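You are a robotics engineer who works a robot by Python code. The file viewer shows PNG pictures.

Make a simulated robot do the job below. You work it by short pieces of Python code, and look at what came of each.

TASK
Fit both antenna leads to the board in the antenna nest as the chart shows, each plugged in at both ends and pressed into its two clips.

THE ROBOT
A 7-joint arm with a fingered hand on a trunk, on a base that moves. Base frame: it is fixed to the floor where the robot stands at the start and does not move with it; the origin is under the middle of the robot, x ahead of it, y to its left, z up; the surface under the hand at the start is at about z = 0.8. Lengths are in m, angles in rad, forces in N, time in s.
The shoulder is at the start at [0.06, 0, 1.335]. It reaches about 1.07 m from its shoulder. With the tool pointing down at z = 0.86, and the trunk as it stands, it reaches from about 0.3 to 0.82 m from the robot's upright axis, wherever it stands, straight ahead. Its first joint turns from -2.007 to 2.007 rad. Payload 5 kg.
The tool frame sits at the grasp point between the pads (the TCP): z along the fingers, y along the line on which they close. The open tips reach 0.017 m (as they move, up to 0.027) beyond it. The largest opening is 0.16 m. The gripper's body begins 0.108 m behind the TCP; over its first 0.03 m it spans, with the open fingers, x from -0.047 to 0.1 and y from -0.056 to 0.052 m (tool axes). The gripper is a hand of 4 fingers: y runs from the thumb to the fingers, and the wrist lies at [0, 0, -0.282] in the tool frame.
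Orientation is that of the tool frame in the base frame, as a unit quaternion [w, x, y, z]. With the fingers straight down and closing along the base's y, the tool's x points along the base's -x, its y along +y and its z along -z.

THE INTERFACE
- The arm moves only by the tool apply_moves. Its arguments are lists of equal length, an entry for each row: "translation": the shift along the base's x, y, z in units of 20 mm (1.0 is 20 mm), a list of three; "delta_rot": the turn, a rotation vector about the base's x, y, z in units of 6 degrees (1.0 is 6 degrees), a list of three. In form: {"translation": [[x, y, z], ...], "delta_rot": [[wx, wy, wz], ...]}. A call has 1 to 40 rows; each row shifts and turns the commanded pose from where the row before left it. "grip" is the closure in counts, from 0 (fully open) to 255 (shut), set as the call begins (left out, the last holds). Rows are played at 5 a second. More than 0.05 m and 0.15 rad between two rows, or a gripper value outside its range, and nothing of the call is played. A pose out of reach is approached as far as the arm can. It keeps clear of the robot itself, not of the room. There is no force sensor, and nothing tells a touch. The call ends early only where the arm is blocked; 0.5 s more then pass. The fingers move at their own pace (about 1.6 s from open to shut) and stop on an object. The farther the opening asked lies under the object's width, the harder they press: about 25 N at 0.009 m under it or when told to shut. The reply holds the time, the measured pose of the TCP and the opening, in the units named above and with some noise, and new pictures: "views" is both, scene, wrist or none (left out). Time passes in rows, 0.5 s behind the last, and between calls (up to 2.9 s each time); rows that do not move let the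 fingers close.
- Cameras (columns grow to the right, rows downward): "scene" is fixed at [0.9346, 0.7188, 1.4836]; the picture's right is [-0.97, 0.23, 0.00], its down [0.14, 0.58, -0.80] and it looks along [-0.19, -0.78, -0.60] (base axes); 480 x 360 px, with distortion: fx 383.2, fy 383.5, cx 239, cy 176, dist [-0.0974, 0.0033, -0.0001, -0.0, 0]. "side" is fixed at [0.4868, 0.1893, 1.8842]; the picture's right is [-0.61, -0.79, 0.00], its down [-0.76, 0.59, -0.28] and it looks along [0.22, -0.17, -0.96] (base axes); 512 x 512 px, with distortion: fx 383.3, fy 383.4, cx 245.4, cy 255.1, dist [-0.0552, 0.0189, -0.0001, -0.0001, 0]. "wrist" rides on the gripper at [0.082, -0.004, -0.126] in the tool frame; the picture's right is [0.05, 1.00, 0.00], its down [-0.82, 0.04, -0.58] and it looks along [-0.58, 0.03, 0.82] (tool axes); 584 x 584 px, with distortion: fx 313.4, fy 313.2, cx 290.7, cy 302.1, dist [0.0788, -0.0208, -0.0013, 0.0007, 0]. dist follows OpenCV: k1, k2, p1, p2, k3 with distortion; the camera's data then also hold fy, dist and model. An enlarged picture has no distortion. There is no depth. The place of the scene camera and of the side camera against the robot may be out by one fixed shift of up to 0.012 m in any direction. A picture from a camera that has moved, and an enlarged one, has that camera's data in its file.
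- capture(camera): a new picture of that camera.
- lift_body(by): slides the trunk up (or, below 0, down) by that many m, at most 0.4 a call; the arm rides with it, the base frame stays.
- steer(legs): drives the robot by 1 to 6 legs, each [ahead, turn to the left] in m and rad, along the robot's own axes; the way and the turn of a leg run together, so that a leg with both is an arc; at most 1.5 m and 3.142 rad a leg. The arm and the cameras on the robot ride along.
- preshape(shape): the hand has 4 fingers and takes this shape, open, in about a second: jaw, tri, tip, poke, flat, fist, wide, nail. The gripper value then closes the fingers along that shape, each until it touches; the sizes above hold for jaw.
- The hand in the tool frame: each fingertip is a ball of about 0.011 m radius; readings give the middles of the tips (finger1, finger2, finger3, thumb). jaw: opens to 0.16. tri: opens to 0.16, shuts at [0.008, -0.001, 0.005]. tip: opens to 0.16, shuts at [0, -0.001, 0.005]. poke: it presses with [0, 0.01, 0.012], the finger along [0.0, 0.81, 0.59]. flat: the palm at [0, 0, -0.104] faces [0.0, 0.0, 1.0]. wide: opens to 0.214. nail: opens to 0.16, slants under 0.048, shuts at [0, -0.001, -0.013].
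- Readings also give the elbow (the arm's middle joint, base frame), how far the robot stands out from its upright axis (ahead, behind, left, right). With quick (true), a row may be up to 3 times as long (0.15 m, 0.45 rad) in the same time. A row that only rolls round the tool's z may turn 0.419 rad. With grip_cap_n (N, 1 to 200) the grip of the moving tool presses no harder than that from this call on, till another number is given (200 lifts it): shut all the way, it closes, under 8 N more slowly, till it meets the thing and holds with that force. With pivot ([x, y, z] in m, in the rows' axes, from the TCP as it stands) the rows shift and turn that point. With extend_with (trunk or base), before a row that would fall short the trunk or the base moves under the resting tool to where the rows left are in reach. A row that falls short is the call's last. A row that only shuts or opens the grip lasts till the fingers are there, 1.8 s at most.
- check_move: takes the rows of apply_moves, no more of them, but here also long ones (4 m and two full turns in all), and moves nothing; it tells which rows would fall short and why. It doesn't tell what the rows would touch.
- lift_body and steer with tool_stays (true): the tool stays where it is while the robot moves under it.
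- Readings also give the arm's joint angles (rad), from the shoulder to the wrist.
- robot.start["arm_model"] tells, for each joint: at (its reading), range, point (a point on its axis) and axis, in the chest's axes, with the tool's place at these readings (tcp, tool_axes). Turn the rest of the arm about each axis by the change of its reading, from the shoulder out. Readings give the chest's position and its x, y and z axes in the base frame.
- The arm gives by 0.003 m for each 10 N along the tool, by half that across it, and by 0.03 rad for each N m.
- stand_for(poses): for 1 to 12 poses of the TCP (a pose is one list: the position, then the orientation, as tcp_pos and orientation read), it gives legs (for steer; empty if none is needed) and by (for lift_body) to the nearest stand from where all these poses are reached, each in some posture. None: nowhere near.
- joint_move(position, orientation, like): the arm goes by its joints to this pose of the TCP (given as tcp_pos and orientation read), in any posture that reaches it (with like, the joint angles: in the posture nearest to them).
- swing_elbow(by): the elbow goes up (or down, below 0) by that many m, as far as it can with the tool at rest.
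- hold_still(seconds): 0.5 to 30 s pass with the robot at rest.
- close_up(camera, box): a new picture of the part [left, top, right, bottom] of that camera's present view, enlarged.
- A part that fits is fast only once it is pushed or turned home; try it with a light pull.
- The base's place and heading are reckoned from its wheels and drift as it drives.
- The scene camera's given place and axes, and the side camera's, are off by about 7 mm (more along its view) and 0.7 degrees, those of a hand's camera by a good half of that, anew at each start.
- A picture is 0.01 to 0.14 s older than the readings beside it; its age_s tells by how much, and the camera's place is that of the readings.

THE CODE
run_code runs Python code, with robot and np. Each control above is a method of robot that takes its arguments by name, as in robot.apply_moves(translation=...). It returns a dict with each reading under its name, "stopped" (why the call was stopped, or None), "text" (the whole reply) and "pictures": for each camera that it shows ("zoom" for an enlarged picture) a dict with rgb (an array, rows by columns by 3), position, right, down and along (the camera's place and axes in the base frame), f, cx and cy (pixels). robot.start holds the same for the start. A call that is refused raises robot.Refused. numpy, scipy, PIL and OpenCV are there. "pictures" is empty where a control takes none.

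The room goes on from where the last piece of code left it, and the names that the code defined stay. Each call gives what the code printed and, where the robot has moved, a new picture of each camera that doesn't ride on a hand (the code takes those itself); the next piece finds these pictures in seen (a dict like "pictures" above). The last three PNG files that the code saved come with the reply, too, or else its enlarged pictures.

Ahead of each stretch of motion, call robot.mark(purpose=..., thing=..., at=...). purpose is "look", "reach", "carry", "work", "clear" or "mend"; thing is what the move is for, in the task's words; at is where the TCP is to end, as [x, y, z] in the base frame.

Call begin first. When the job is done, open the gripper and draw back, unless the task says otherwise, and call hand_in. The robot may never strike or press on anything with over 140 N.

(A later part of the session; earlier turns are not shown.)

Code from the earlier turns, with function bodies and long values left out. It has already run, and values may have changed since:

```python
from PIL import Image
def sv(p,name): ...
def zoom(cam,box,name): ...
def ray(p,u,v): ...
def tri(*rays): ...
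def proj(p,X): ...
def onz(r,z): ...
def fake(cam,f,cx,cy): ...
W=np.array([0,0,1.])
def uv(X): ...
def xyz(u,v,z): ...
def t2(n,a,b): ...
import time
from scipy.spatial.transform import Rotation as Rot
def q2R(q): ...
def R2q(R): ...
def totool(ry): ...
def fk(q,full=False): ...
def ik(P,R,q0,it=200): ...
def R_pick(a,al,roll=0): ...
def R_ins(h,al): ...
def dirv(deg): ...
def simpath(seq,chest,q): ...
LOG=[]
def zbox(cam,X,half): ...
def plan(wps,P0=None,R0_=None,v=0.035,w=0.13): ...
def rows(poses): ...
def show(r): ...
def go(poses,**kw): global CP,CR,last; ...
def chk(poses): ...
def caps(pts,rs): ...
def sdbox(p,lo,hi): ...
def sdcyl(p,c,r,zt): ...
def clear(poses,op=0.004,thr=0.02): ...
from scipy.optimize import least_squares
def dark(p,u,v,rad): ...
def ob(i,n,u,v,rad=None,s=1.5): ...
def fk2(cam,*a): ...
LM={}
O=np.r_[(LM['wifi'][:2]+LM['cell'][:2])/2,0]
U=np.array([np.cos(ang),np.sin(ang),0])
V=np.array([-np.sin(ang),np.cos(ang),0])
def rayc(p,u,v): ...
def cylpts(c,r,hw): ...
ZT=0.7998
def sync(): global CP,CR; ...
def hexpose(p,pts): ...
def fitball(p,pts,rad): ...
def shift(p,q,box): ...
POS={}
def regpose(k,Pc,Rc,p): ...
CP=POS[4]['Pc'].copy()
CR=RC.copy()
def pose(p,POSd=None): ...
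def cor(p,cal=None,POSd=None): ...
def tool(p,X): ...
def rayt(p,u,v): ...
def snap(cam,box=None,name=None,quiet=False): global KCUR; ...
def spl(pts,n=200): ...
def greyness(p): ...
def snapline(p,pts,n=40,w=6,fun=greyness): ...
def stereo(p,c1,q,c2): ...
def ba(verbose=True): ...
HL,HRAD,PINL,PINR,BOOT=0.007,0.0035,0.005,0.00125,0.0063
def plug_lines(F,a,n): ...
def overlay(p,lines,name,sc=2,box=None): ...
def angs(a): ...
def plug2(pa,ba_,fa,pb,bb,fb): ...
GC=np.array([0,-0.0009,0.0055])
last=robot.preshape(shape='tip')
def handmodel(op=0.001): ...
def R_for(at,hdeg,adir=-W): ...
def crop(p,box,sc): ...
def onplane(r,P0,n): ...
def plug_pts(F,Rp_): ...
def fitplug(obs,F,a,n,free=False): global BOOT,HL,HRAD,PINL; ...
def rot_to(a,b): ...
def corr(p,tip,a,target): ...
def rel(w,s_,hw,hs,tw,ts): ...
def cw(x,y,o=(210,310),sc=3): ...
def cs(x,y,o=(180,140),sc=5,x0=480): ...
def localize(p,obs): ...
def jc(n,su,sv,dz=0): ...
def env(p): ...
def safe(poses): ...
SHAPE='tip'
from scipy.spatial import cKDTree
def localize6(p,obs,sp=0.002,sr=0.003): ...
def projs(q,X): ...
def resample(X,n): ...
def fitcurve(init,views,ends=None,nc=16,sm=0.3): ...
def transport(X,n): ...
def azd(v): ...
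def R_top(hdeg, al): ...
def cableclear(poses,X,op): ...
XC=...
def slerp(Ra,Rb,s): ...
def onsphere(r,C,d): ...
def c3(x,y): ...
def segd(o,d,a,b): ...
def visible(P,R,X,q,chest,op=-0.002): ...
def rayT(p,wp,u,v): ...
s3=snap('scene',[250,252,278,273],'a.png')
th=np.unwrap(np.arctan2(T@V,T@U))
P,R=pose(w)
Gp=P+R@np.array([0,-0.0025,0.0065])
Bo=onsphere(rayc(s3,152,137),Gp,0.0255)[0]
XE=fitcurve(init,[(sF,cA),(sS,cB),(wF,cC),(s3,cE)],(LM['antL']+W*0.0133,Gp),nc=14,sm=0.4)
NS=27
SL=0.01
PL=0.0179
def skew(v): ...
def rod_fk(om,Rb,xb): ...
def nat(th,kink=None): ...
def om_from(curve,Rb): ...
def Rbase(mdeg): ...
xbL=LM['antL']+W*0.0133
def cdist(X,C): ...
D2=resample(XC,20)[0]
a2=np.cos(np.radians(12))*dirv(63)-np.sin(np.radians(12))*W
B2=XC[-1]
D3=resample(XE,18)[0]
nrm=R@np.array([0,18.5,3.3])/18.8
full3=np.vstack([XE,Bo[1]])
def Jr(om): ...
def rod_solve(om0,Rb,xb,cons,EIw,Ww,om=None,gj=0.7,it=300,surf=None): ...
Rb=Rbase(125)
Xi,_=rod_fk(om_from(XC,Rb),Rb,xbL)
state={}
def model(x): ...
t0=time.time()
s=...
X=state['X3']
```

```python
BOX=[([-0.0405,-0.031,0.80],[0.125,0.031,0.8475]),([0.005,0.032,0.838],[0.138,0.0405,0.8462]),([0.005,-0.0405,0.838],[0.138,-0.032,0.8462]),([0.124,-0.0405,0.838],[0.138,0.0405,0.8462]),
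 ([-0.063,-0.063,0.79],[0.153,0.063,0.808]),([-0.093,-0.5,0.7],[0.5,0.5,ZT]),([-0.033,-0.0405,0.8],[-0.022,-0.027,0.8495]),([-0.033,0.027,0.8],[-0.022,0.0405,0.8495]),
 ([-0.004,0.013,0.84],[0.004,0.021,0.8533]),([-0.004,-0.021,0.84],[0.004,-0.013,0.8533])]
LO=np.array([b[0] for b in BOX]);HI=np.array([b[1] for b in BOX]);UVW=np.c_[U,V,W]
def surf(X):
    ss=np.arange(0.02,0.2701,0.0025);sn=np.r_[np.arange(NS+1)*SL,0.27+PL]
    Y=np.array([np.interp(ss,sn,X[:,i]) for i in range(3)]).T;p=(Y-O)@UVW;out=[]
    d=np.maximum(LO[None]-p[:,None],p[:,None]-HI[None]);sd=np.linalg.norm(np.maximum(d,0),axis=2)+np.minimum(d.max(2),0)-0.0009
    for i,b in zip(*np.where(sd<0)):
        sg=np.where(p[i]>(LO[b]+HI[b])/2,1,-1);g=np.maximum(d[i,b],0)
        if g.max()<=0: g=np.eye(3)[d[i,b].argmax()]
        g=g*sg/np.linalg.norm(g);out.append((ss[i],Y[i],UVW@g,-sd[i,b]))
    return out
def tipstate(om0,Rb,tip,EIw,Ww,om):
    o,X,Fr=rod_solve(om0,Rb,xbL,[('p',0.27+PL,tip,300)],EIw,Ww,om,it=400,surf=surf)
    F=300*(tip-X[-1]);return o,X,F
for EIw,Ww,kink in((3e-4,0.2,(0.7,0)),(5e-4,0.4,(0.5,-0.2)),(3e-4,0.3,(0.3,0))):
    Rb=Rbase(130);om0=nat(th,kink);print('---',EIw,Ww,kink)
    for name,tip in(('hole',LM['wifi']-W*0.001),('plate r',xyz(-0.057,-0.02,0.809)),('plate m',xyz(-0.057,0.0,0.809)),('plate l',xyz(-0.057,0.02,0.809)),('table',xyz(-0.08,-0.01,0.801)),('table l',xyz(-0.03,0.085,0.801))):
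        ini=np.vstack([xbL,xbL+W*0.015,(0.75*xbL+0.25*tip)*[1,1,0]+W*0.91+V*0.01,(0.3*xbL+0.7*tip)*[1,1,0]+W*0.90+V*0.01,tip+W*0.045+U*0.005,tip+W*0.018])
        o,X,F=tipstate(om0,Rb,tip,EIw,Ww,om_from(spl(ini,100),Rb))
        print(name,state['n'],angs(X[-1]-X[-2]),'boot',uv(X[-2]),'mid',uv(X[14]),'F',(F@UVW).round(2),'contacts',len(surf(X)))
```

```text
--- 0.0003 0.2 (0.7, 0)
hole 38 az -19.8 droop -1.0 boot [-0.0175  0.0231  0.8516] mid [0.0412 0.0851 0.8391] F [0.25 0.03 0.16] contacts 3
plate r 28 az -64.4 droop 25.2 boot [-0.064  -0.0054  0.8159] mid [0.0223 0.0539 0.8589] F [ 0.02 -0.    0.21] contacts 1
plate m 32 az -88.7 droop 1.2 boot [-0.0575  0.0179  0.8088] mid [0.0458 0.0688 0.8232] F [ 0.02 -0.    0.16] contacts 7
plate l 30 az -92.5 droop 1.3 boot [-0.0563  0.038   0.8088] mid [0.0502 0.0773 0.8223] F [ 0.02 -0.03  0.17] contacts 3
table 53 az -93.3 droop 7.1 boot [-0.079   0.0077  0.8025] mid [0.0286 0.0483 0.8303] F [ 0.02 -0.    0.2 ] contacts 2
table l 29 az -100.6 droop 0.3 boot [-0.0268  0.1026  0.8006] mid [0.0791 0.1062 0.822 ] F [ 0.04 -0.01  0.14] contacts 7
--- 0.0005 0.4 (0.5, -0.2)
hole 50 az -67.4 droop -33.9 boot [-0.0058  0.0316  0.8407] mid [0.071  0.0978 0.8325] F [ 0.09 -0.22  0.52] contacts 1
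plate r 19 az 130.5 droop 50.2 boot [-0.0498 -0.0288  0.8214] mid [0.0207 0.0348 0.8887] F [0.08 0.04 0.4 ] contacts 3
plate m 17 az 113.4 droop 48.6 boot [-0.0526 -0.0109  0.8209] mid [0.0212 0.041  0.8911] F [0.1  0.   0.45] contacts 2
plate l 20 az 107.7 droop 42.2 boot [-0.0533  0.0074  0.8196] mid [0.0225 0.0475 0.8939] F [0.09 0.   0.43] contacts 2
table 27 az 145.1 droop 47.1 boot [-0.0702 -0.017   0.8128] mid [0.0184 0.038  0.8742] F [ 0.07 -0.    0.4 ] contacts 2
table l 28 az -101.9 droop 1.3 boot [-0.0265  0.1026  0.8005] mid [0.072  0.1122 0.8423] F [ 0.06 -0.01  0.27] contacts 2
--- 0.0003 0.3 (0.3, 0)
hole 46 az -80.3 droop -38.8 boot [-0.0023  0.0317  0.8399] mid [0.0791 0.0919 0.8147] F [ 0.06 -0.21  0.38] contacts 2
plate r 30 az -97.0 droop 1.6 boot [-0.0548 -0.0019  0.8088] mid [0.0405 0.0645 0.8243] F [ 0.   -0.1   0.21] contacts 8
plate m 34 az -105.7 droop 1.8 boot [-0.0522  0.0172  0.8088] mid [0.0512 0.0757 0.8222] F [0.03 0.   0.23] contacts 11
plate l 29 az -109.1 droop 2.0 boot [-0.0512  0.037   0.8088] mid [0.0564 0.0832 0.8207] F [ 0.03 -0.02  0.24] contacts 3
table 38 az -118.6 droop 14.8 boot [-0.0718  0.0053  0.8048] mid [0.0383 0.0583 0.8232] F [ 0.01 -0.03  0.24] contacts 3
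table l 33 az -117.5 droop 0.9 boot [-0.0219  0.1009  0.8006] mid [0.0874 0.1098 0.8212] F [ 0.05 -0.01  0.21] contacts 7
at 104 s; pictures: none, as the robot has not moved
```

```python
for EIw,Ww,kink in((3e-4,0.2,(0.7,0)),(5e-4,0.4,(0.5,-0.2)),(3e-4,0.3,(0.2,0))):
    Rb=Rbase(130);om0=nat(th,kink);print('---',EIw,Ww,kink)
    for oh in(0.012,0.022):
      for v_ in(-0.02,0.0,0.018):
        E_=xyz(-0.040,v_,0.8486)
        ini=np.vstack([xbL,xbL+W*0.015,xyz(0.10,0.05,0.895),xyz(0.04,0.05,0.88),xyz(-0.01,v_+0.015,0.865),E_,E_-U*0.02-W*0.012-V*0.008])
        o,X,Fr=rod_solve(om0,Rb,xbL,[('p',0.27-oh,E_,300)],EIw,Ww,om_from(spl(ini,100),Rb),it=400,surf=surf)
        i=int((0.27-oh)/SL);x=X[i]+(X[i+1]-X[i])*((0.27-oh)/SL-i);F=300*(E_-x)
        print(oh,v_,state['n'],angs(X[-1]-X[-2]),'boot',uv(X[-2]),'mid',uv(X[14]),'F',(F@UVW).round(2),'contacts',[uv(c[1]).round(3).tolist() for c in surf(X)][:3])
```

```text
--- 0.0003 0.2 (0.7, 0)
0.012 -0.02 28 az -127.1 droop 61.9 boot [-0.0444 -0.0255  0.8382] mid [0.0344 0.0646 0.8437] F [0.13 0.01 0.19] contacts [[-0.007, 0.031, 0.848], [-0.04, -0.02, 0.848], [-0.041, -0.021, 0.847]]
0.012 0.0 52 az -128.4 droop 57.0 boot [-0.045  -0.006   0.8388] mid [0.0424 0.0754 0.837 ] F [0.1  0.01 0.18] contacts [[-0.04, 0.0, 0.848], [-0.041, -0.001, 0.847]]
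0.012 0.018 51 az -131.0 droop 56.7 boot [-0.0452  0.0122  0.8389] mid [0.0485 0.0851 0.8363] F [0.08 0.01 0.18] contacts [[-0.04, 0.018, 0.848], [-0.041, 0.017, 0.847]]
0.022 -0.02 42 az -134.7 droop 73.9 boot [-0.0473 -0.0289  0.8301] mid [0.0301 0.0583 0.8482] F [0.09 0.01 0.16] contacts [[0.006, 0.041, 0.847], [-0.04, -0.02, 0.848], [-0.041, -0.022, 0.847]]
0.022 0.0 32 az -136.0 droop 73.1 boot [-0.0478 -0.0088  0.8303] mid [0.0362 0.0717 0.8462] F [0.07 0.01 0.16] contacts [[-0.04, 0.0, 0.848], [-0.041, -0.002, 0.847]]
0.022 0.018 33 az -138.8 droop 73.0 boot [-0.0482  0.0096  0.8303] mid [0.042  0.0824 0.8457] F [0.06 0.01 0.16] contacts [[-0.04, 0.018, 0.848]]
--- 0.0005 0.4 (0.5, -0.2)
0.012 -0.02 41 az -134.9 droop 73.0 boot [-0.0441 -0.0235  0.8358] mid [0.0272 0.0645 0.8743] F [0.37 0.02 0.51] contacts [[-0.041, -0.02, 0.847]]
0.012 0.0 42 az -136.2 droop 73.6 boot [-0.0441 -0.0033  0.8358] mid [0.033  0.0782 0.875 ] F [0.37 0.02 0.52] contacts [[-0.041, 0.0, 0.847]]
0.012 0.018 47 az -138.7 droop 74.2 boot [-0.0442  0.015   0.8357] mid [0.0391 0.0889 0.8755] F [0.38 0.01 0.52] contacts [[-0.041, 0.018, 0.847]]
0.022 -0.02 33 az -166.9 droop 80.4 boot [-0.0458 -0.0251  0.8275] mid [0.024  0.0558 0.8786] F [0.18 0.01 0.25] contacts [[-0.04, -0.02, 0.848], [-0.041, -0.021, 0.846]]
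0.022 0.0 35 az -168.8 droop 81.4 boot [-0.0463 -0.0048  0.8265] mid [0.0285 0.0696 0.8791] F [0.37 0.01 0.52] contacts [[-0.041, 0.0, 0.847]]
0.022 0.018 36 az -173.1 droop 81.8 boot [-0.0465  0.0136  0.8264] mid [0.0338 0.081  0.8798] F [0.38 0.01 0.53] contacts [[-0.041, 0.018, 0.847]]
--- 0.0003 0.3 (0.2, 0)
0.012 -0.02 33 az -122.9 droop 54.8 boot [-0.0446 -0.0267  0.8388] mid [0.0317 0.0662 0.8518] F [0.14 0.01 0.22] contacts [[-0.04, -0.02, 0.848], [-0.041, -0.021, 0.847]]
0.012 0.0 33 az -124.9 droop 54.7 boot [-0.0448 -0.0065  0.8388] mid [0.038  0.0796 0.8513] F [0.13 0.01 0.22] contacts [[-0.04, 0.0, 0.848], [-0.041, -0.001, 0.847]]
0.012 0.018 34 az -127.9 droop 54.8 boot [-0.0451  0.0118  0.8388] mid [0.0444 0.0899 0.851 ] F [0.12 0.01 0.22] contacts [[-0.04, 0.018, 0.848], [-0.041, 0.017, 0.847]]
0.022 -0.02 47 az -129.6 droop 70.8 boot [-0.0467 -0.0286  0.8288] mid [0.0258 0.0581 0.8623] F [0.14 0.01 0.23] contacts [[-0.04, -0.02, 0.848], [-0.041, -0.021, 0.847]]
0.022 0.0 53 az -131.5 droop 71.0 boot [-0.0469 -0.0083  0.8288] mid [0.0312 0.0725 0.8623] F [0.13 0.01 0.23] contacts [[-0.04, 0.0, 0.848], [-0.041, -0.001, 0.847]]
0.022 0.018 66 az -134.5 droop 71.2 boot [-0.0473  0.0101  0.8287] mid [0.0369 0.0839 0.8624] F [0.12 0.01 0.23] contacts [[-0.04, 0.018, 0.848], [-0.041, 0.017, 0.847]]
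at 104 s; pictures: none, as the robot has not moved
```

```python
Rq=R_pick(dirv(3),6)
def at_pinch(X,R): return X-R@np.array([0,-0.002,0.0065])
Ra,Rb_=slerp(CR,Rq,0.5),slerp(CR,Rq,0.85)
ps=plan([(at_pinch(xyz(-0.04,0.008,0.903),Ra),Ra,0.01),(at_pinch(xyz(-0.062,0.004,0.89),Rb_),Rb_,0.01),(at_pinch(xyz(-0.066,0.002,0.85),Rq),Rq,0.01)],w=0.09)
clear(ps,0,0.012);safe(ps)
robot.mark(purpose='mend',thing='grey lead, near end',at=[float(x) for x in ps[-1][0]])
r=go(ps)
sF=snap('scene',[170,215,320,320],'a.png')
s3=snap('scene',[275,262,315,292],'b.png')
sS=snap('side',[115,225,220,330],'c.png')
```

```text
clear {}
rows 21 net turn 91.6
t 108.4 stopped None tcp [0.7159 0.2546 0.8589] uv [-0.0652 -0.0004  0.8589] err mm [ 1.0524 -0.977   2.4356] deg [ 0.15  0.1  -0.41]
 open 0.0 tips [[0.0298, 0.1009, 0.0032], [-0.0005, 0.0071, 0.0066], [-0.0299, 0.0998, 0.0019], [0.0004, -0.0119, 0.0049]] q [-0.745, 1.031, -0.206, 1.841, 0.305, 0.279, 2.204] elbow [-0.2169 -0.1043  1.502 ] chest [0.2078, 0.0005, 1.3345]
pose 38 reading-chain [ 1.1 -1.   2.4] cam-chain [-1.2 -1.   1. ] [ 0.15  0.1  -0.41]
a.png scene id 139 f 1204.2 c 220.7 -112.6
b.png scene id 140 f 4428.1 c -414.4 -998.9
c.png side id 141 f 1851.0 c 634.7 146.8
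at 108 s; pictures: scene, side, a.png, b.png, c.png
```

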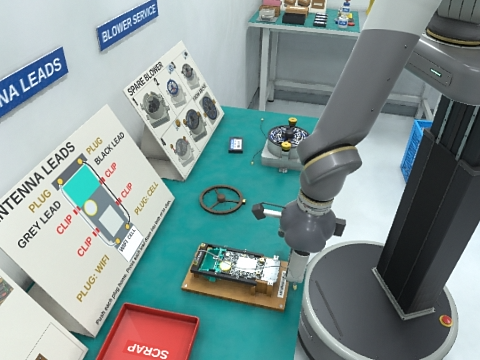

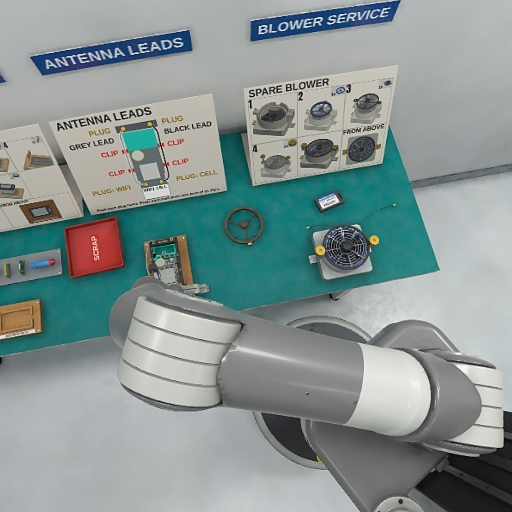

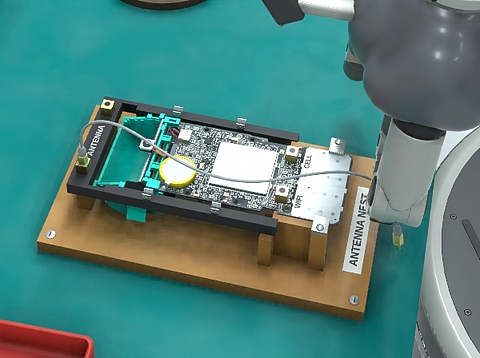

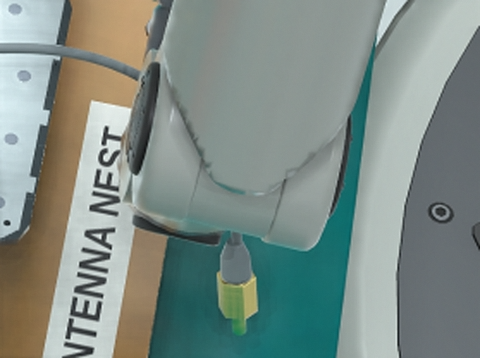

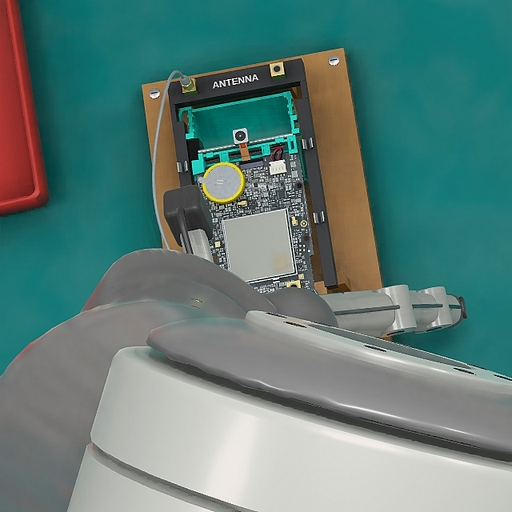

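```python
w=snap('wrist',None,'a.png')
w2=snap('wrist',[200,150,380,330],'b.png')
Image.fromarray(crop(s3,[200,225,280,345],6)).save('c.png')
```

```text
a.png wrist id 142 f 313.4 c 290.7 302.1
b.png wrist id 143 f 1023.4 c 294.3 490.3
at 108 s; pictures: a.png, b.png, c.png
```

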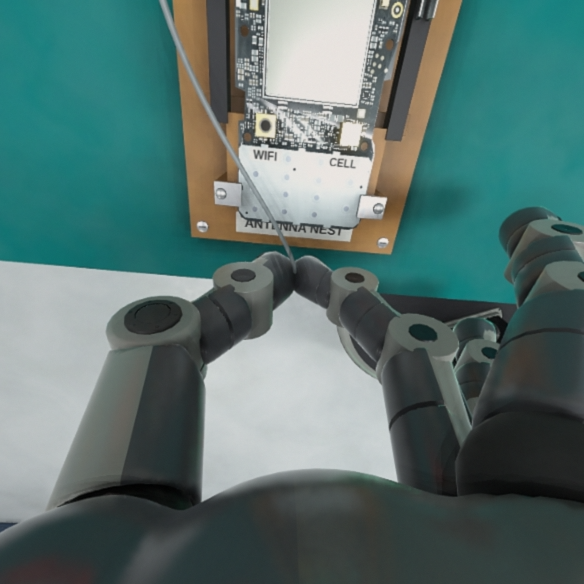

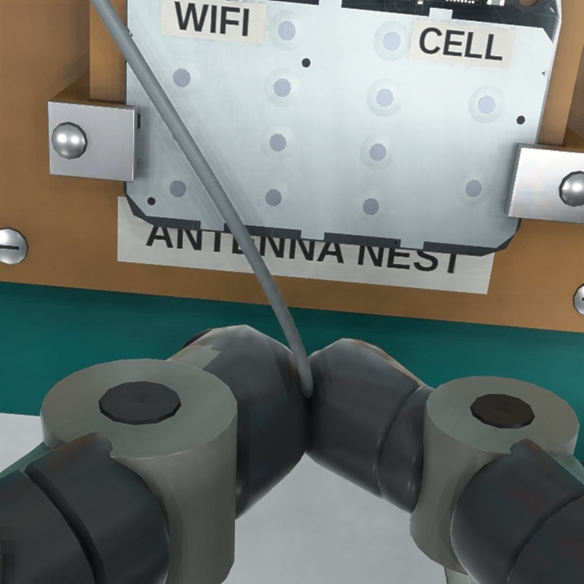

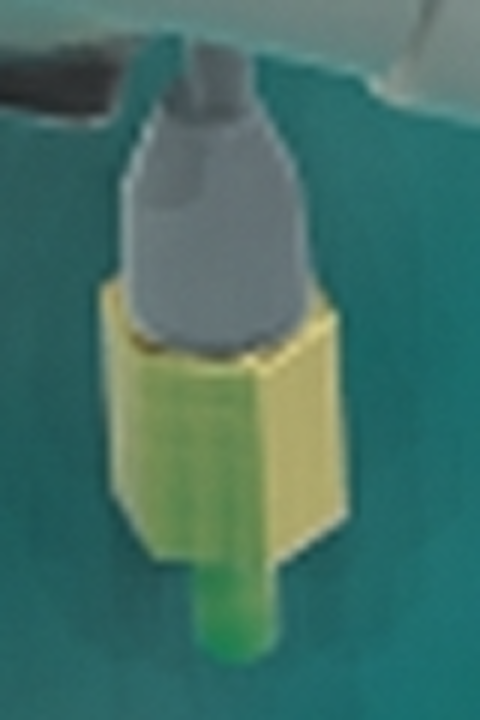

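```python
localize6(w,[(LM['clampL'],(68,140),w2),(LM['wifi'],dark(w,265,125,5)),(LM['sNL'],(202,227)),(LM['sNR'],(383,243)),(LM['clampR'],(378,209))])
P,R=pose(w);Gp=P+R@np.array([0,-0.0025,0.006]);print('pinch',uv(Gp))
def c3(x,y): return cw(x,y,(200,225),6)
Bs=onsphere(rayc(s3,*c3(212,100)),Gp,0.0255)[0];print([(uv(b),angs(b-Gp)) for b in Bs])
for b in Bs:
    Ts=onsphere(rayc(s3,*c3(235,630)),b,0.0179)[0];print([(uv(t),angs(t-b)) for t in Ts])
cA=snapline(sF,[(83,150),(82,132),(90,123),(105,124),(130,135),(160,153),(190,170),(220,179),(255,180),(290,176),(325,173),(355,174),(372,180)],40,3)
cB=snapline(sS,[(183,77),(174,71),(163,85),(157,120),(154,170),(156,210),(166,247)],20,3)
cC=snapline(w,[(163,2),(178,45),(198,90),(222,135),(248,180),(272,218),(288,250),(295,270)],30,4)
init=[xbL]+[xyz(*a) for a in[(0.128,0.033,0.887),(0.10,0.05,0.895),(0.06,0.055,0.885),(0.01,0.04,0.875),(-0.04,0.012,0.865)]]+[Gp]
XE=fitcurve(init,[(sF,cA),(sS,cB),(w,cC)],(xbL,Gp),nc=14,sm=0.4)
Y,Lc=resample(XE,25)
for i in range(0,25,2):
    t=Y[min(i+1,24)]-Y[max(i-1,0)];print(round(i*Lc/24,3),uv(Y[i]),angs(t))
```

```text
loc [ 1.  -1.1 -0.2  0.9 -1.8 -1.8] [-0.2  0.6  1.4 -0.4 -0.8 -1.5 -0.5 -0.1 -0.  -0.3]
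pinch [-0.0646  0.0016  0.851 ]
[(array([-0.0748,  0.025 ,  0.8521]), 'az 113.8 droop -2.5'), (array([-0.0749,  0.0059,  0.8281]), 'az 157.3 droop 64.1')]
[(array([-0.0777,  0.0426,  0.8521]), 'az 99.1 droop 0.0'), (array([-0.0778,  0.0297,  0.8351]), 'az 121.8 droop 72.0')]
[(array([-0.0778,  0.0236,  0.8271]), 'az 99.5 droop 3.1'), (array([-0.0779,  0.0116,  0.8114]), 'az 118.3 droop 69.1')]
curve rms mm 0.46 length 0.2453
0.0 [0.1302 0.026  0.8671] az -122.2 droop -84.2
0.02 [0.127  0.0255 0.887 ] az 157.0 droop -67.1
0.041 [0.1156 0.032  0.9022] az 158.4 droop -27.1
0.061 [0.0962 0.0362 0.9038] az 168.8 droop 9.5
0.082 [0.0773 0.0414 0.8981] az 164.1 droop 19.4
0.102 [0.0585 0.0453 0.8911] az 173.9 droop 18.5
0.123 [0.0388 0.0453 0.8858] az -173.0 droop 9.5
0.143 [0.0192 0.0402 0.8846] az -158.8 droop 0.8
0.164 [0.001  0.0311 0.8831] az -149.0 droop 10.7
0.184 [-0.0152  0.0203  0.8771] az -145.6 droop 20.5
0.204 [-0.0317  0.0101  0.8707] az -152.5 droop 15.2
0.225 [-0.0491  0.0021  0.8638] az -160.5 droop 31.6
0.245 [-0.0645  0.0015  0.851 ] az 169.9 droop 39.8
at 108 s; pictures: none, as the robot has not moved
```

```python
r=go(plan([(CP-U*0.007-V*0.004-W*0.0105,CR,0.005)]))
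s3=snap('scene',[275,262,315,292],'a.png')
r=go([(CP.copy(),CR.copy())],grip=226)
sF=snap('scene',[170,215,320,320],'b.png')
w2=snap('wrist',[200,170,380,350],'c.png')
```

```text
t 109.5 stopped None tcp [0.7079 0.2561 0.8461] uv [-0.073  -0.0027  0.8461] err mm [1.1061 0.8951 0.1356] deg [ 0.26  0.08 -0.4 ]
 open 0.0 tips [[0.0298, 0.1009, 0.0032], [-0.0005, 0.0071, 0.0066], [-0.0299, 0.0998, 0.0019], [0.0004, -0.0119, 0.0049]] q [-0.747, 1.051, -0.195, 1.848, 0.321, 0.246, 2.211] elbow [-0.2166 -0.0993  1.4937] chest [0.2078, 0.0004, 1.3345]
pose 39 reading-chain [1.1 0.9 0.1] cam-chain [-0.6 -0.1  0.2] [ 0.26  0.08 -0.4 ]
a.png scene id 144 f 4428.1 c -414.4 -998.9
t 110.6 stopped None tcp [0.7079 0.2548 0.8465] uv [-0.0724 -0.0039  0.8465] err mm [ 1.1061 -0.4049  0.5356] deg [ 0.26  0.08 -0.4 ]
 open 0.0192 tips [[0.031, 0.122, -0.0116], [-0.0006, 0.0199, 0.006], [-0.0304, 0.1236, -0.0145], [-0.0001, -0.0221, 0.0038]] q [-0.745, 1.051, -0.194, 1.85, 0.321, 0.244, 2.21] elbow [-0.2135 -0.1006  1.4925] chest [0.2079, 0.0005, 1.3345]
pose 40 reading-chain [ 1.1 -0.4  0.5] cam-chain [-1.2 -0.9  0.9] [ 0.26  0.08 -0.4 ]
b.png scene id 145 f 1204.2 c 220.7 -112.6
c.png wrist id 146 f 1024.7 c 294.2 426.6
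at 111 s; pictures: scene, side, a.png, b.png, c.png
```

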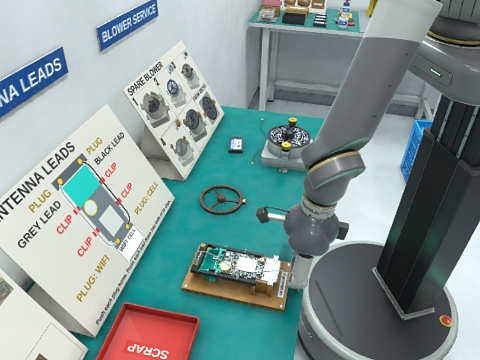

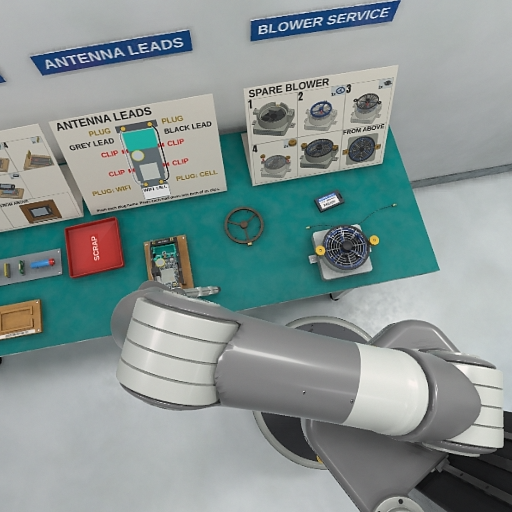

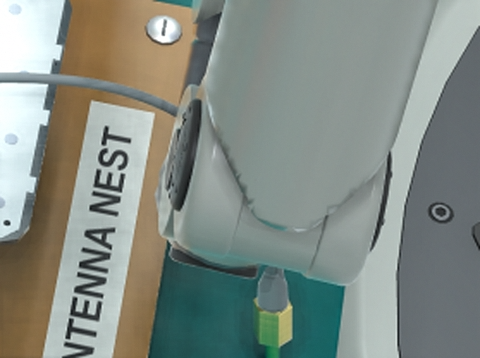

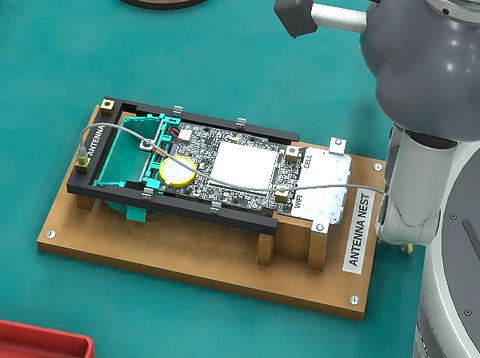

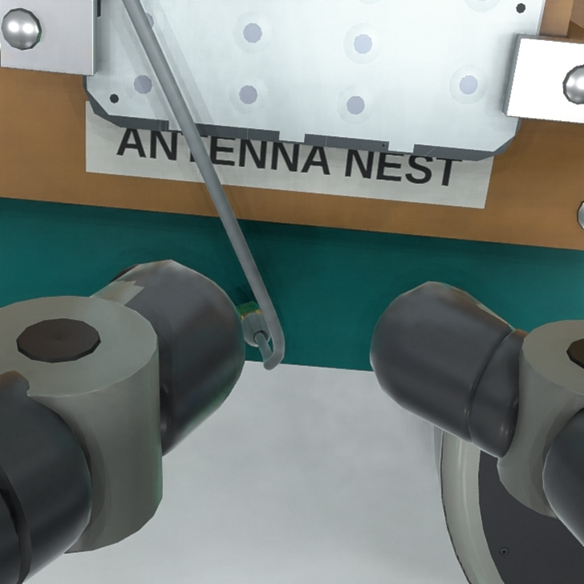

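```python
w2=snap('wrist',[235,225,331,321],'a.png')
s3=snap('scene',[280,275,312,299],'b.png')
w=snap('wrist',None,'c.png')
localize6(w,[(LM['clampL'],(20,29),LOG[146]),(LM['clampR'],(583,84),LOG[146])])
```

```text
a.png wrist id 147 f 1909.6 c 338.7 468.0
b.png scene id 148 f 5487.6 c -585.7 -1426.7
c.png wrist id 149 f 313.4 c 290.7 302.1
loc [ 0.7 -0.6 -0.7 -0.2  0.2 -1.8] [ 0.1 -0.3 -0.   0.2]
at 112 s; pictures: a.png, b.png, c.png
```

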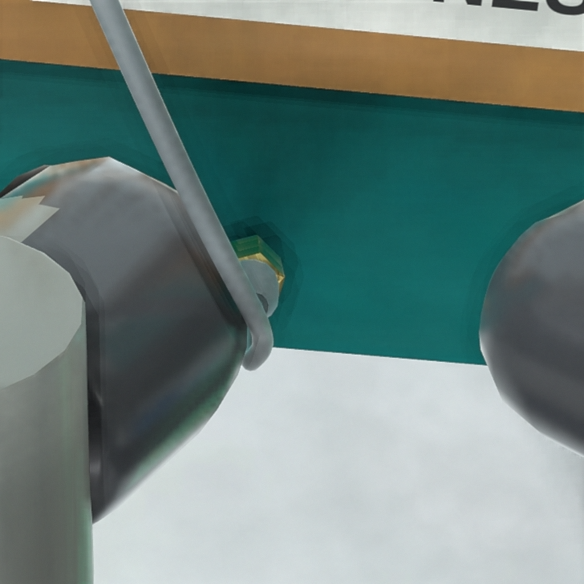

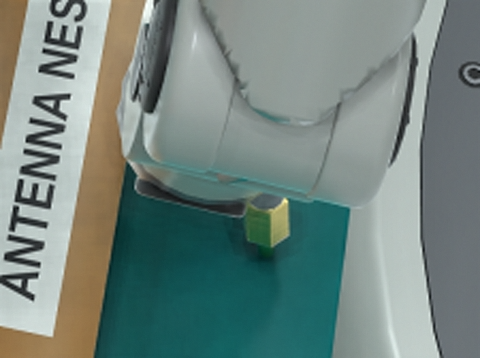

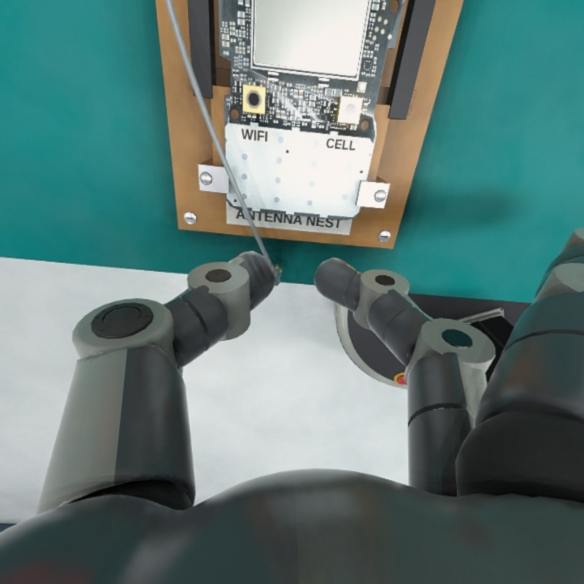

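```python
Image.fromarray(np.hstack([crop(w2,[210,215,310,385],4),np.pad(crop(s3,[235,185,305,275],7),((0,50),(0,0),(0,0)))])).save('a.png')
Hr,e=tri(rayc(s3,268,204),rayc(w2,259,277));print('hexrear',uv(Hr),e,tool(w2,Hr))
Tp=onz(rayc(s3,264,255),ZT);print('tip',uv(Tp),tool(w2,Tp),angs(Tp-Hr),np.linalg.norm(Tp-Hr))
print('tcp',uv(pose(w2)[0]),uv(CP))
o,d=rayt(w2,258,352)
for z in(0.005,0.01,0.015,0.02): print(z,o+d*(z-o[2])/d[2])
```

```text
hexrear [-0.0837  0.004   0.8069] [0.00014855003107065493, 0.00014855003107082062] [-0.0146 -0.009   0.0374]
tip [-0.0843  0.0074  0.7998] [-0.0158 -0.0124  0.0444] az 101.4 droop 63.9 0.007899451820315637
tcp [-0.0726 -0.0045  0.8456] [-0.0736 -0.004   0.846 ]
0.005 [-0.0031 -0.0082  0.005 ]
0.01 [-0.0062 -0.0083  0.01  ]
0.015 [-0.0093 -0.0084  0.015 ]
0.02 [-0.0125 -0.0085  0.02  ]
at 112 s; pictures: a.png
```

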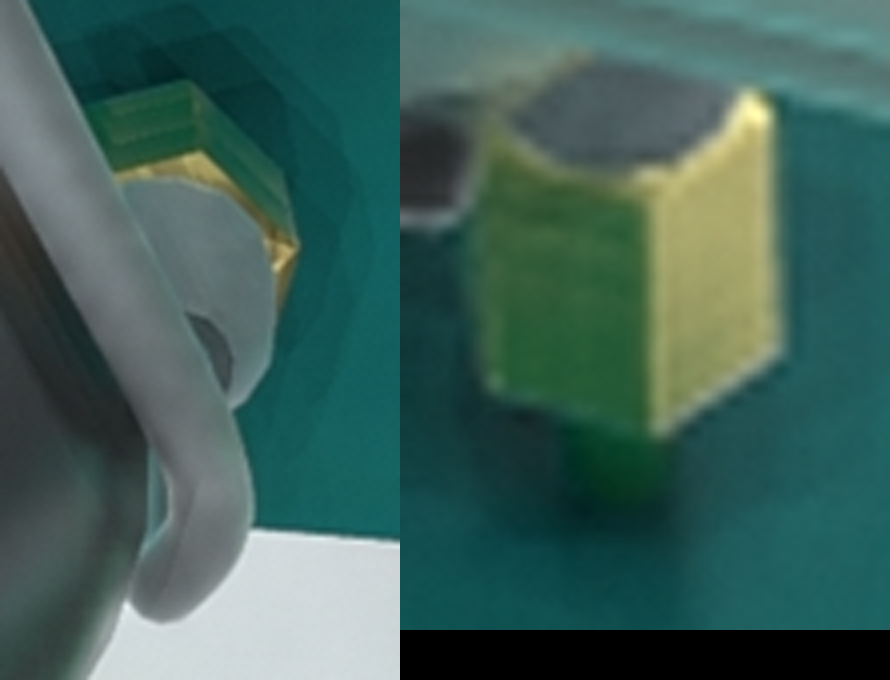

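```python
wa=snap('wrist',[170,80,290,240],'a.png');wb=snap('wrist',[310,85,430,255],'b.png')
```

```text
a.png wrist id 150 f 1192.4 c 519.8 816.7
b.png wrist id 151 f 1117.3 c 14.7 748.7
at 112 s; pictures: a.png, b.png
```

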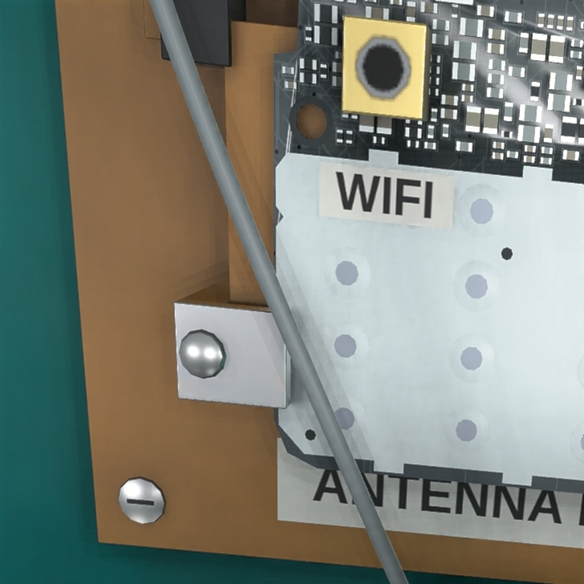

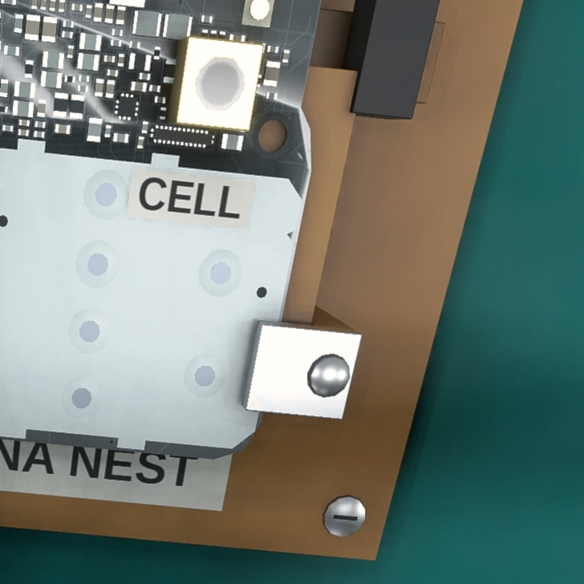

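```python
ob(150,'wifi',382,66,26);ob(150,'clampL',202,354,s=2);ob(150,'sNL',142,501,s=1.5);ob(151,'cell',219,84,s=1.5);ob(151,'clampR',328,375,s=2);ob(151,'sNR',345,516,s=1.5)
ob(118,'cell',114,163,14);ob(118,'sNR',488,131);ob(119,'clampR',331,34,s=3)
ob(116,'clampL',230,408,s=2);ob(116,'sNL',391,463);ob(115,'cell',452,179,7);ob(115,'cam',200,57);ob(115,'ring',377,69)
ob(108,'wifi',345,208,9);ob(108,'cell',229,100,9)
ob(140,'clampL',0,0) if False else None
ob(89,'sNR',176,37);ob(90,'sNR',373,226);ob(90,'clampR',220,64,s=2.5);ob(106,'clampL',185,315,s=2.5);ob(106,'sNR',451,40)
ba(True)
obs=[(s3,'F',*cs(657,437,(235,185),7,400),1),(s3,'F',*cs(782,352,(235,185),7,400),1),(s3,'F',*cs(490,388,(235,185),7,400),1),(s3,'R',*cs(655,190,(235,185),7,400),1),(s3,'R',*cs(770,112,(235,185),7,400),1),(s3,'tip',*cs(618,470,(235,185),7,400),1.5),
(w2,'F',*cw(192,82,(210,215),4),1.5),(w2,'R',*cw(197,151,(210,215),4),1),(w2,'R',*cw(298,246,(210,215),4),1)]
for n0 in(dirv(0),dirv(30)):
    F,a,n=fitplug(obs,xyz(-0.0845,0.006,0.804),-W,n0);print(uv(F),angs(a),uv(F+a*PINL),azd(n),tool(w2,F-a*HL),pose(w2)[1].T@a)
```

```text
rms 0.44 {'wrist': array([-1. ,  3.2, -5.2, -2.2, -6.6,  1. ]), 'scene': array([ -9. ,   9.7,   6. ,  -2.6,   6.6, -10.8]), 'side': array([ 3.3,  7.3, -0.7, -1. ,  2. ,  6.2])} sd wrist [0.4 0.5 0.5 1.8 1.8 1.9]
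 pose 0 est-chain mm [-0.2 -0.   0.2] mrad [-0.1  0.5 -1.2]
 pose 1 est-chain mm [ 1.1 -0.5 -1.3] mrad [-2.4  0.7 -0.9]
 pose 2 est-chain mm [-0.8  0.3  0.1] mrad [-0.7  1.2 -2.6]
 pose 9 est-chain mm [-1.3  1.4  0. ] mrad [ 0.9 -0.  -0.9]
 pose 10 est-chain mm [-0.7  0.6  0.3] mrad [ 0.9  0.2 -1.1]
 pose 19 est-chain mm [-0.6  2.3  0.6] mrad [1.7 1.3 1.6]
 pose 30 est-chain mm [-0.5  0.3 -0.4] mrad [ 0.3  0.7 -0.8]
 pose 31 est-chain mm [ 1. -1.  0.] mrad [-0.7 -3.7 -2.1]
 pose 32 est-chain mm [ 0.3 -1.4 -0.9] mrad [-0.5 -4.7 -5.4]
 pose 40 est-chain mm [ 0.4 -0.2  0.9] mrad [ 2.3  0.4 -4.8]
antL [0.9033 0.1897 0.8537] [0.1312 0.0272 0.8537] [0.4 0.4 0.5]
antR [0.8796 0.1433 0.8538] [ 0.1312 -0.025   0.8538] [0.4 0.3 0.5]
b1boot [ 0.6702 -0.214   0.8046] [ 0.1076 -0.4384  0.8046] [1.  1.1 1.7]
b1tip [ 0.6792 -0.1947  0.8007] [ 0.1068 -0.4171  0.8007] [1.  1.1 1.7]
b2boot [ 0.5724 -0.4523  0.7985] [ 0.1291 -0.6951  0.7985] [1.  1.5 2.9]
b2tip [ 0.5649 -0.4682  0.8029] [ 0.1296 -0.7127  0.8029] [1.  1.7 3.1]
cam [0.8593 0.1836 0.8533] [0.0948 0.0017 0.8533] [0.4 0.4 0.6]
cell [0.7668 0.2111 0.8537] [-0.0001 -0.016   0.8537] [0.3 0.3 0.5]
clampL [0.7658 0.271  0.849 ] [-0.0283  0.0369  0.849 ] [0.4 0.4 0.6]
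clampR [0.7332 0.2069 0.849 ] [-0.0281 -0.0351  0.849 ] [0.3 0.3 0.6]
gfboot [0.9451 0.0452 0.8026] [ 0.2342 -0.0824  0.8026] [0.6 0.5 1.2]
gftip [0.9632 0.0392 0.8024] [ 0.2531 -0.0795  0.8024] [0.6 0.6 1.2]
gnboot [0.7001 0.1281 0.8022] [-0.0216 -0.1202  0.8022] [0.4 0.4 0.7]
gntip [0.6822 0.1343 0.8023] [-0.0404 -0.1229  0.8023] [0.4 0.4 0.8]
knobL [ 0.5901 -0.1556  0.8873] [ 0.0097 -0.4229  0.8873] [0.7 0.9 1.3]
knobR [ 0.5201 -0.2926  0.8871] [ 0.0098 -0.5767  0.8871] [0.7 0.8 1.7]
ring [0.7959 0.1849 0.8457] [ 0.0378 -0.0261  0.8457] [0.3 0.3 0.6]
sFL [0.9299 0.209  0.8097] [0.1461 0.0564 0.8097] [0.5 0.5 0.7]
sFR [0.8797 0.1109 0.8094] [ 0.1461 -0.0537  0.8094] [0.5 0.5 1.4]
sNL [0.7494 0.3007 0.8096] [-0.0564  0.0559  0.8096] [0.4 0.5 0.8]
sNR [0.6994 0.2026 0.8094] [-0.0562 -0.0543  0.8094] [0.4 0.3 0.6]
wifi [0.7822 0.2413 0.8537] [-0.0001  0.018   0.8537] [0.3 0.3 0.5]
fit res [-0.2 -0.6 -0.3 -0.6  0.3  0.3 -0.8  1.   0.6  0.   0.3 -0.2 -1.1 -0.5  0.6  0.3  0.1  0.1] dims 0.0068949272893391814 0.0034888478478657297 0.004810020821461146 0.006174462844837346
[-0.0846  0.0064  0.804 ] az 148.9 droop 81.0 [-0.0852  0.0068  0.7992] 20.0 [-0.0138 -0.0103  0.0349] [-0.231  -0.085   0.9692]
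fit res [-0.2 -0.6 -0.3 -0.6  0.3  0.3 -0.8  1.   0.6  0.   0.3 -0.2 -1.1 -0.5  0.6  0.3  0.1  0. ] dims 0.0068949272893391814 0.0034888478478657297 0.004810020821461146 0.006174462844837346
[-0.0846  0.0064  0.804 ] az 148.9 droop 81.0 [-0.0852  0.0068  0.7992] 20.0 [-0.0138 -0.0103  0.0349] [-0.2308 -0.0849  0.9693]
at 112 s; pictures: none, as the robot has not moved
```

```python
import inspect, time
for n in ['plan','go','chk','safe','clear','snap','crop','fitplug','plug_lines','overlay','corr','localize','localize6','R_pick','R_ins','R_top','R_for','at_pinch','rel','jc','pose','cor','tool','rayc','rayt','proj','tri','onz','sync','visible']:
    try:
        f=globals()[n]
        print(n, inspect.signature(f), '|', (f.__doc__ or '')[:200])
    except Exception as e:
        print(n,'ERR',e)
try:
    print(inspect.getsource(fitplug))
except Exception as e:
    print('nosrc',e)
print(CP, uv(CP)); print(CR)
```

```text
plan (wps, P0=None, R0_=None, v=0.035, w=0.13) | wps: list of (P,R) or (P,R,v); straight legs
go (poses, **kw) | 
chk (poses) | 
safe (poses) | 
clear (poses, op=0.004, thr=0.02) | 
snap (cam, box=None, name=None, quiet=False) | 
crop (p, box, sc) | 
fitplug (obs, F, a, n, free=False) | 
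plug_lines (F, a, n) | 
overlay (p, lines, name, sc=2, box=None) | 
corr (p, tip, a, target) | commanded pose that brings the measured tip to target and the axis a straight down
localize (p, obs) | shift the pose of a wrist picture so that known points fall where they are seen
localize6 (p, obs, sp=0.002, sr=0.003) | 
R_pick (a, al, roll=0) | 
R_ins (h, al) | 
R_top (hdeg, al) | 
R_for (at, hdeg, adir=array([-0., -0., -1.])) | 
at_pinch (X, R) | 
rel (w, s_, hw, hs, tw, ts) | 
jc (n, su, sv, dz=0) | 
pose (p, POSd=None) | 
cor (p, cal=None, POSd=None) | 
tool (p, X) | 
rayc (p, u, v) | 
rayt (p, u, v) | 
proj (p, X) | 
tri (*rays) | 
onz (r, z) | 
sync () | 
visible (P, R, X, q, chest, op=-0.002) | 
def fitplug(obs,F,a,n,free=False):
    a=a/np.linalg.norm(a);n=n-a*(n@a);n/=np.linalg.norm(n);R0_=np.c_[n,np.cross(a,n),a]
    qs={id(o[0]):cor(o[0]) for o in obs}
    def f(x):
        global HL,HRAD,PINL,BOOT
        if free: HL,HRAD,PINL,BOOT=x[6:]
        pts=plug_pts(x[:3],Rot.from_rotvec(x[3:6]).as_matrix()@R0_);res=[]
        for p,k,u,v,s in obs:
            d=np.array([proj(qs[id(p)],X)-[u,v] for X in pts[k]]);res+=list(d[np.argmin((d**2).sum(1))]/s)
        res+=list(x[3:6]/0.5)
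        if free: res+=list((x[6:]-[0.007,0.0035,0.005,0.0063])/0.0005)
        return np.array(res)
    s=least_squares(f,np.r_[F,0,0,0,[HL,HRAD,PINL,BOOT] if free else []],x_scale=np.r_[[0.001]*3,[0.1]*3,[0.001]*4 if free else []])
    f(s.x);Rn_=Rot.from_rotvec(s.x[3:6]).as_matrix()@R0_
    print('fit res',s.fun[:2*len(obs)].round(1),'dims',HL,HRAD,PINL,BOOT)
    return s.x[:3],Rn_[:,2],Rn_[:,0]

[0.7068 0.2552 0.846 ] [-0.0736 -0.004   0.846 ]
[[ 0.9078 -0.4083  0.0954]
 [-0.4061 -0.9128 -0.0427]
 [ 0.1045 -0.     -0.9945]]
at 112 s; pictures: none, as the robot has not moved
```

```python
w=snap('wrist',None,'a_w.png')
s=snap('scene',[200,215,320,305],'a_s.png')
d=snap('side',[135,230,235,330],'a_d.png')
print(last['fingertips'], last['opening'] if 'opening' in last else last.keys())
```

```text
a_w.png wrist id 152 f 313.4 c 290.7 302.1
a_s.png scene id 153 f 1494.7 c 156.4 -152.4
a_d.png side id 154 f 1948.2 c 564.8 128.5
[[0.031, 0.122, -0.0116], [-0.0006, 0.0199, 0.006], [-0.0304, 0.1236, -0.0145], [-0.0001, -0.0221, 0.0038]] 0.0192
at 112 s; pictures: a_w.png, a_s.png, a_d.png
```

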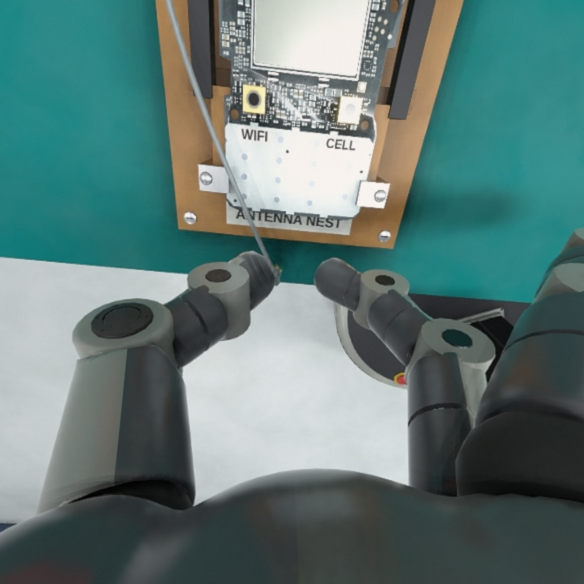

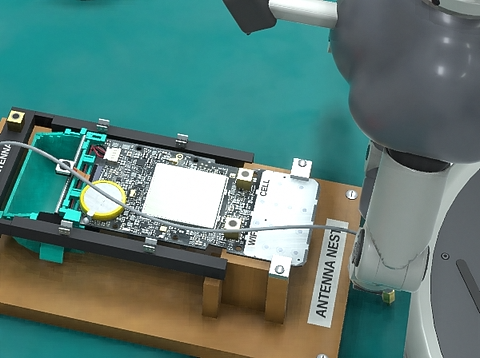

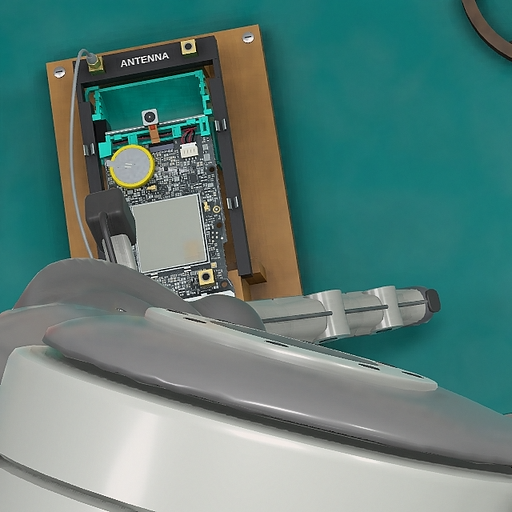

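```python
w2=snap('wrist',[235,220,331,316],'a_w2.png')
s2=snap('scene',[270,262,320,300],'a_s2.png')
print(pose(w2)[0],uv(pose(w2)[0]),CP)
print(POS[w2['k']]['d'])
```

```text
a_w2.png wrist id 155 f 1909.6 c 338.7 498.2
a_s2.png scene id 156 f 3492.2 c -276.9 -787.8
[0.7072 0.255  0.8469] [-0.0731 -0.004   0.8469] [0.7068 0.2552 0.846 ]
[ 0.0005  0.0001  0.0006  0.0003 -0.     -0.0012]
at 112 s; pictures: a_w2.png, a_s2.png
```

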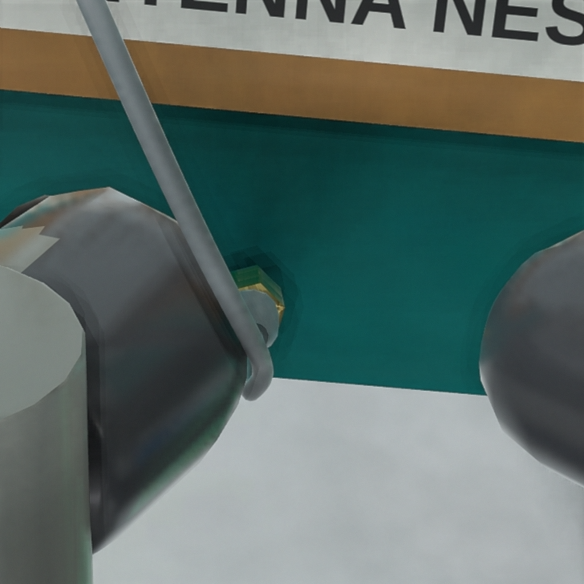

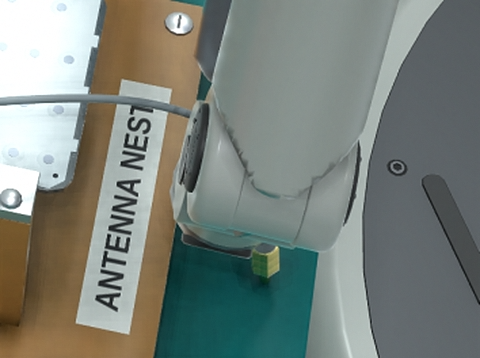

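```python
tip0=xyz(-0.0852,0.0068,0.7992); a0=np.cos(np.radians(81))*dirv(149)-np.sin(np.radians(81))*W
print(GC, SHAPE)
Rg=R_pick(dirv(3),-15)
B=tip0-a0*0.0152
print('boot pt',uv(B))
Bt=xyz(uv(B)[0],0.0061,uv(B)[2])
dP=POS[w2['k']]['d'][:3]
Pg=Bt-Rg@GC-dP
print('Pg',uv(Pg))
# path of the ball line
G0=CP+CR@GC
mid=xyz(-0.0795,0.0045,0.833)
Rm=R_pick(dirv(3),-3)
ps=plan([(mid-Rm@GC,Rm,0.007),(Pg,Rg,0.006)],w=0.08)
for P,R in ps: print(uv(P+R@GC).round(4))
clear(ps,0.008,0.01)
chk(ps)
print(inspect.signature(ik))
```

```text
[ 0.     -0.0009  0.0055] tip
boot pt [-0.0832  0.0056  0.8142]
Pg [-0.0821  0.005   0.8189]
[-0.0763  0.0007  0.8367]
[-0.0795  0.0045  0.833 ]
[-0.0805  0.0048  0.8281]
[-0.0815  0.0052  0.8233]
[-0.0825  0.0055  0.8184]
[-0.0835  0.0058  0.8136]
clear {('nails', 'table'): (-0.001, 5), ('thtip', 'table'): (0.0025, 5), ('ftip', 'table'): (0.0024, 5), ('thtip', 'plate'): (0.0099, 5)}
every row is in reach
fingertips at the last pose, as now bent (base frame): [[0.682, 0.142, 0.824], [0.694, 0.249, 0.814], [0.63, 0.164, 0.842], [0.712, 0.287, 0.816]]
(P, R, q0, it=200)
at 112 s; pictures: scene, side
```

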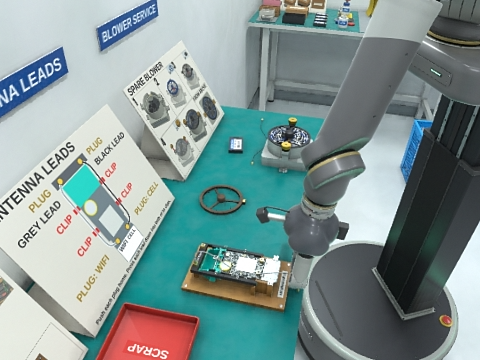

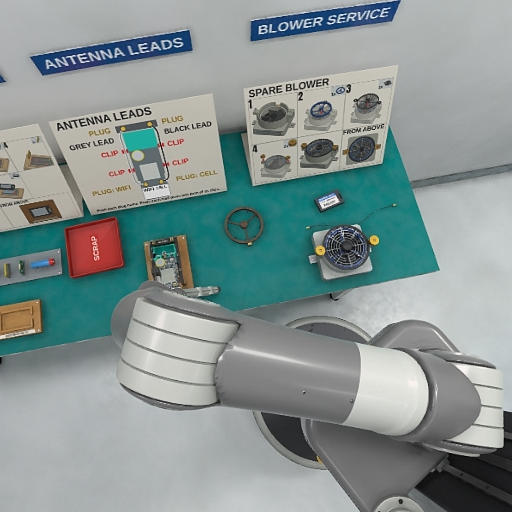

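```python
robot.mark(purpose='reach',thing='grey lead, near plug',at=Pg.tolist())
P1=xyz(-0.0815,0.0052,0.8225)-Rg@GC
ps=plan([(mid-Rm@GC,Rm,0.007),(P1,Rg,0.006)],w=0.08)
safe(ps)
r=go(ps,grip=238,grip_cap_n=12)
w=snap('wrist',None,'a_w.png')
w2=snap('wrist',[243,220,339,316],'a_w2.png')
s2=snap('scene',[270,262,320,300],'a_s2.png')
```

```text
rows 5 net turn 21.0
t 113.5 stopped None tcp [0.7055 0.2642 0.8276] uv [-0.0788  0.0034  0.8276] err mm [ 0.6243 -1.432  -0.2126] deg [-0.16  0.08 -0.22]
 open 0.0118 tips [[0.031, 0.122, -0.0116], [0.0006, 0.0152, 0.0061], [-0.0297, 0.1204, -0.0108], [0.0003, -0.0177, 0.0038]] q [-0.433, 1.164, 0.007, 1.59, 0.171, 0.684, 1.944] elbow [-0.1174 -0.1395  1.4515] chest [0.208, -0.0002, 1.3322]
pose 41 reading-chain [ 0.6 -1.4 -0.2] cam-chain [-1.3 -0.7 -0.3] [-0.16  0.08 -0.22]
a_w.png wrist id 157 f 313.4 c 290.7 302.1
a_w2.png wrist id 158 f 1909.6 c 290.2 498.2
a_s2.png scene id 159 f 3492.2 c -276.9 -787.8
at 114 s; pictures: scene, side, a_w.png, a_w2.png, a_s2.png
```

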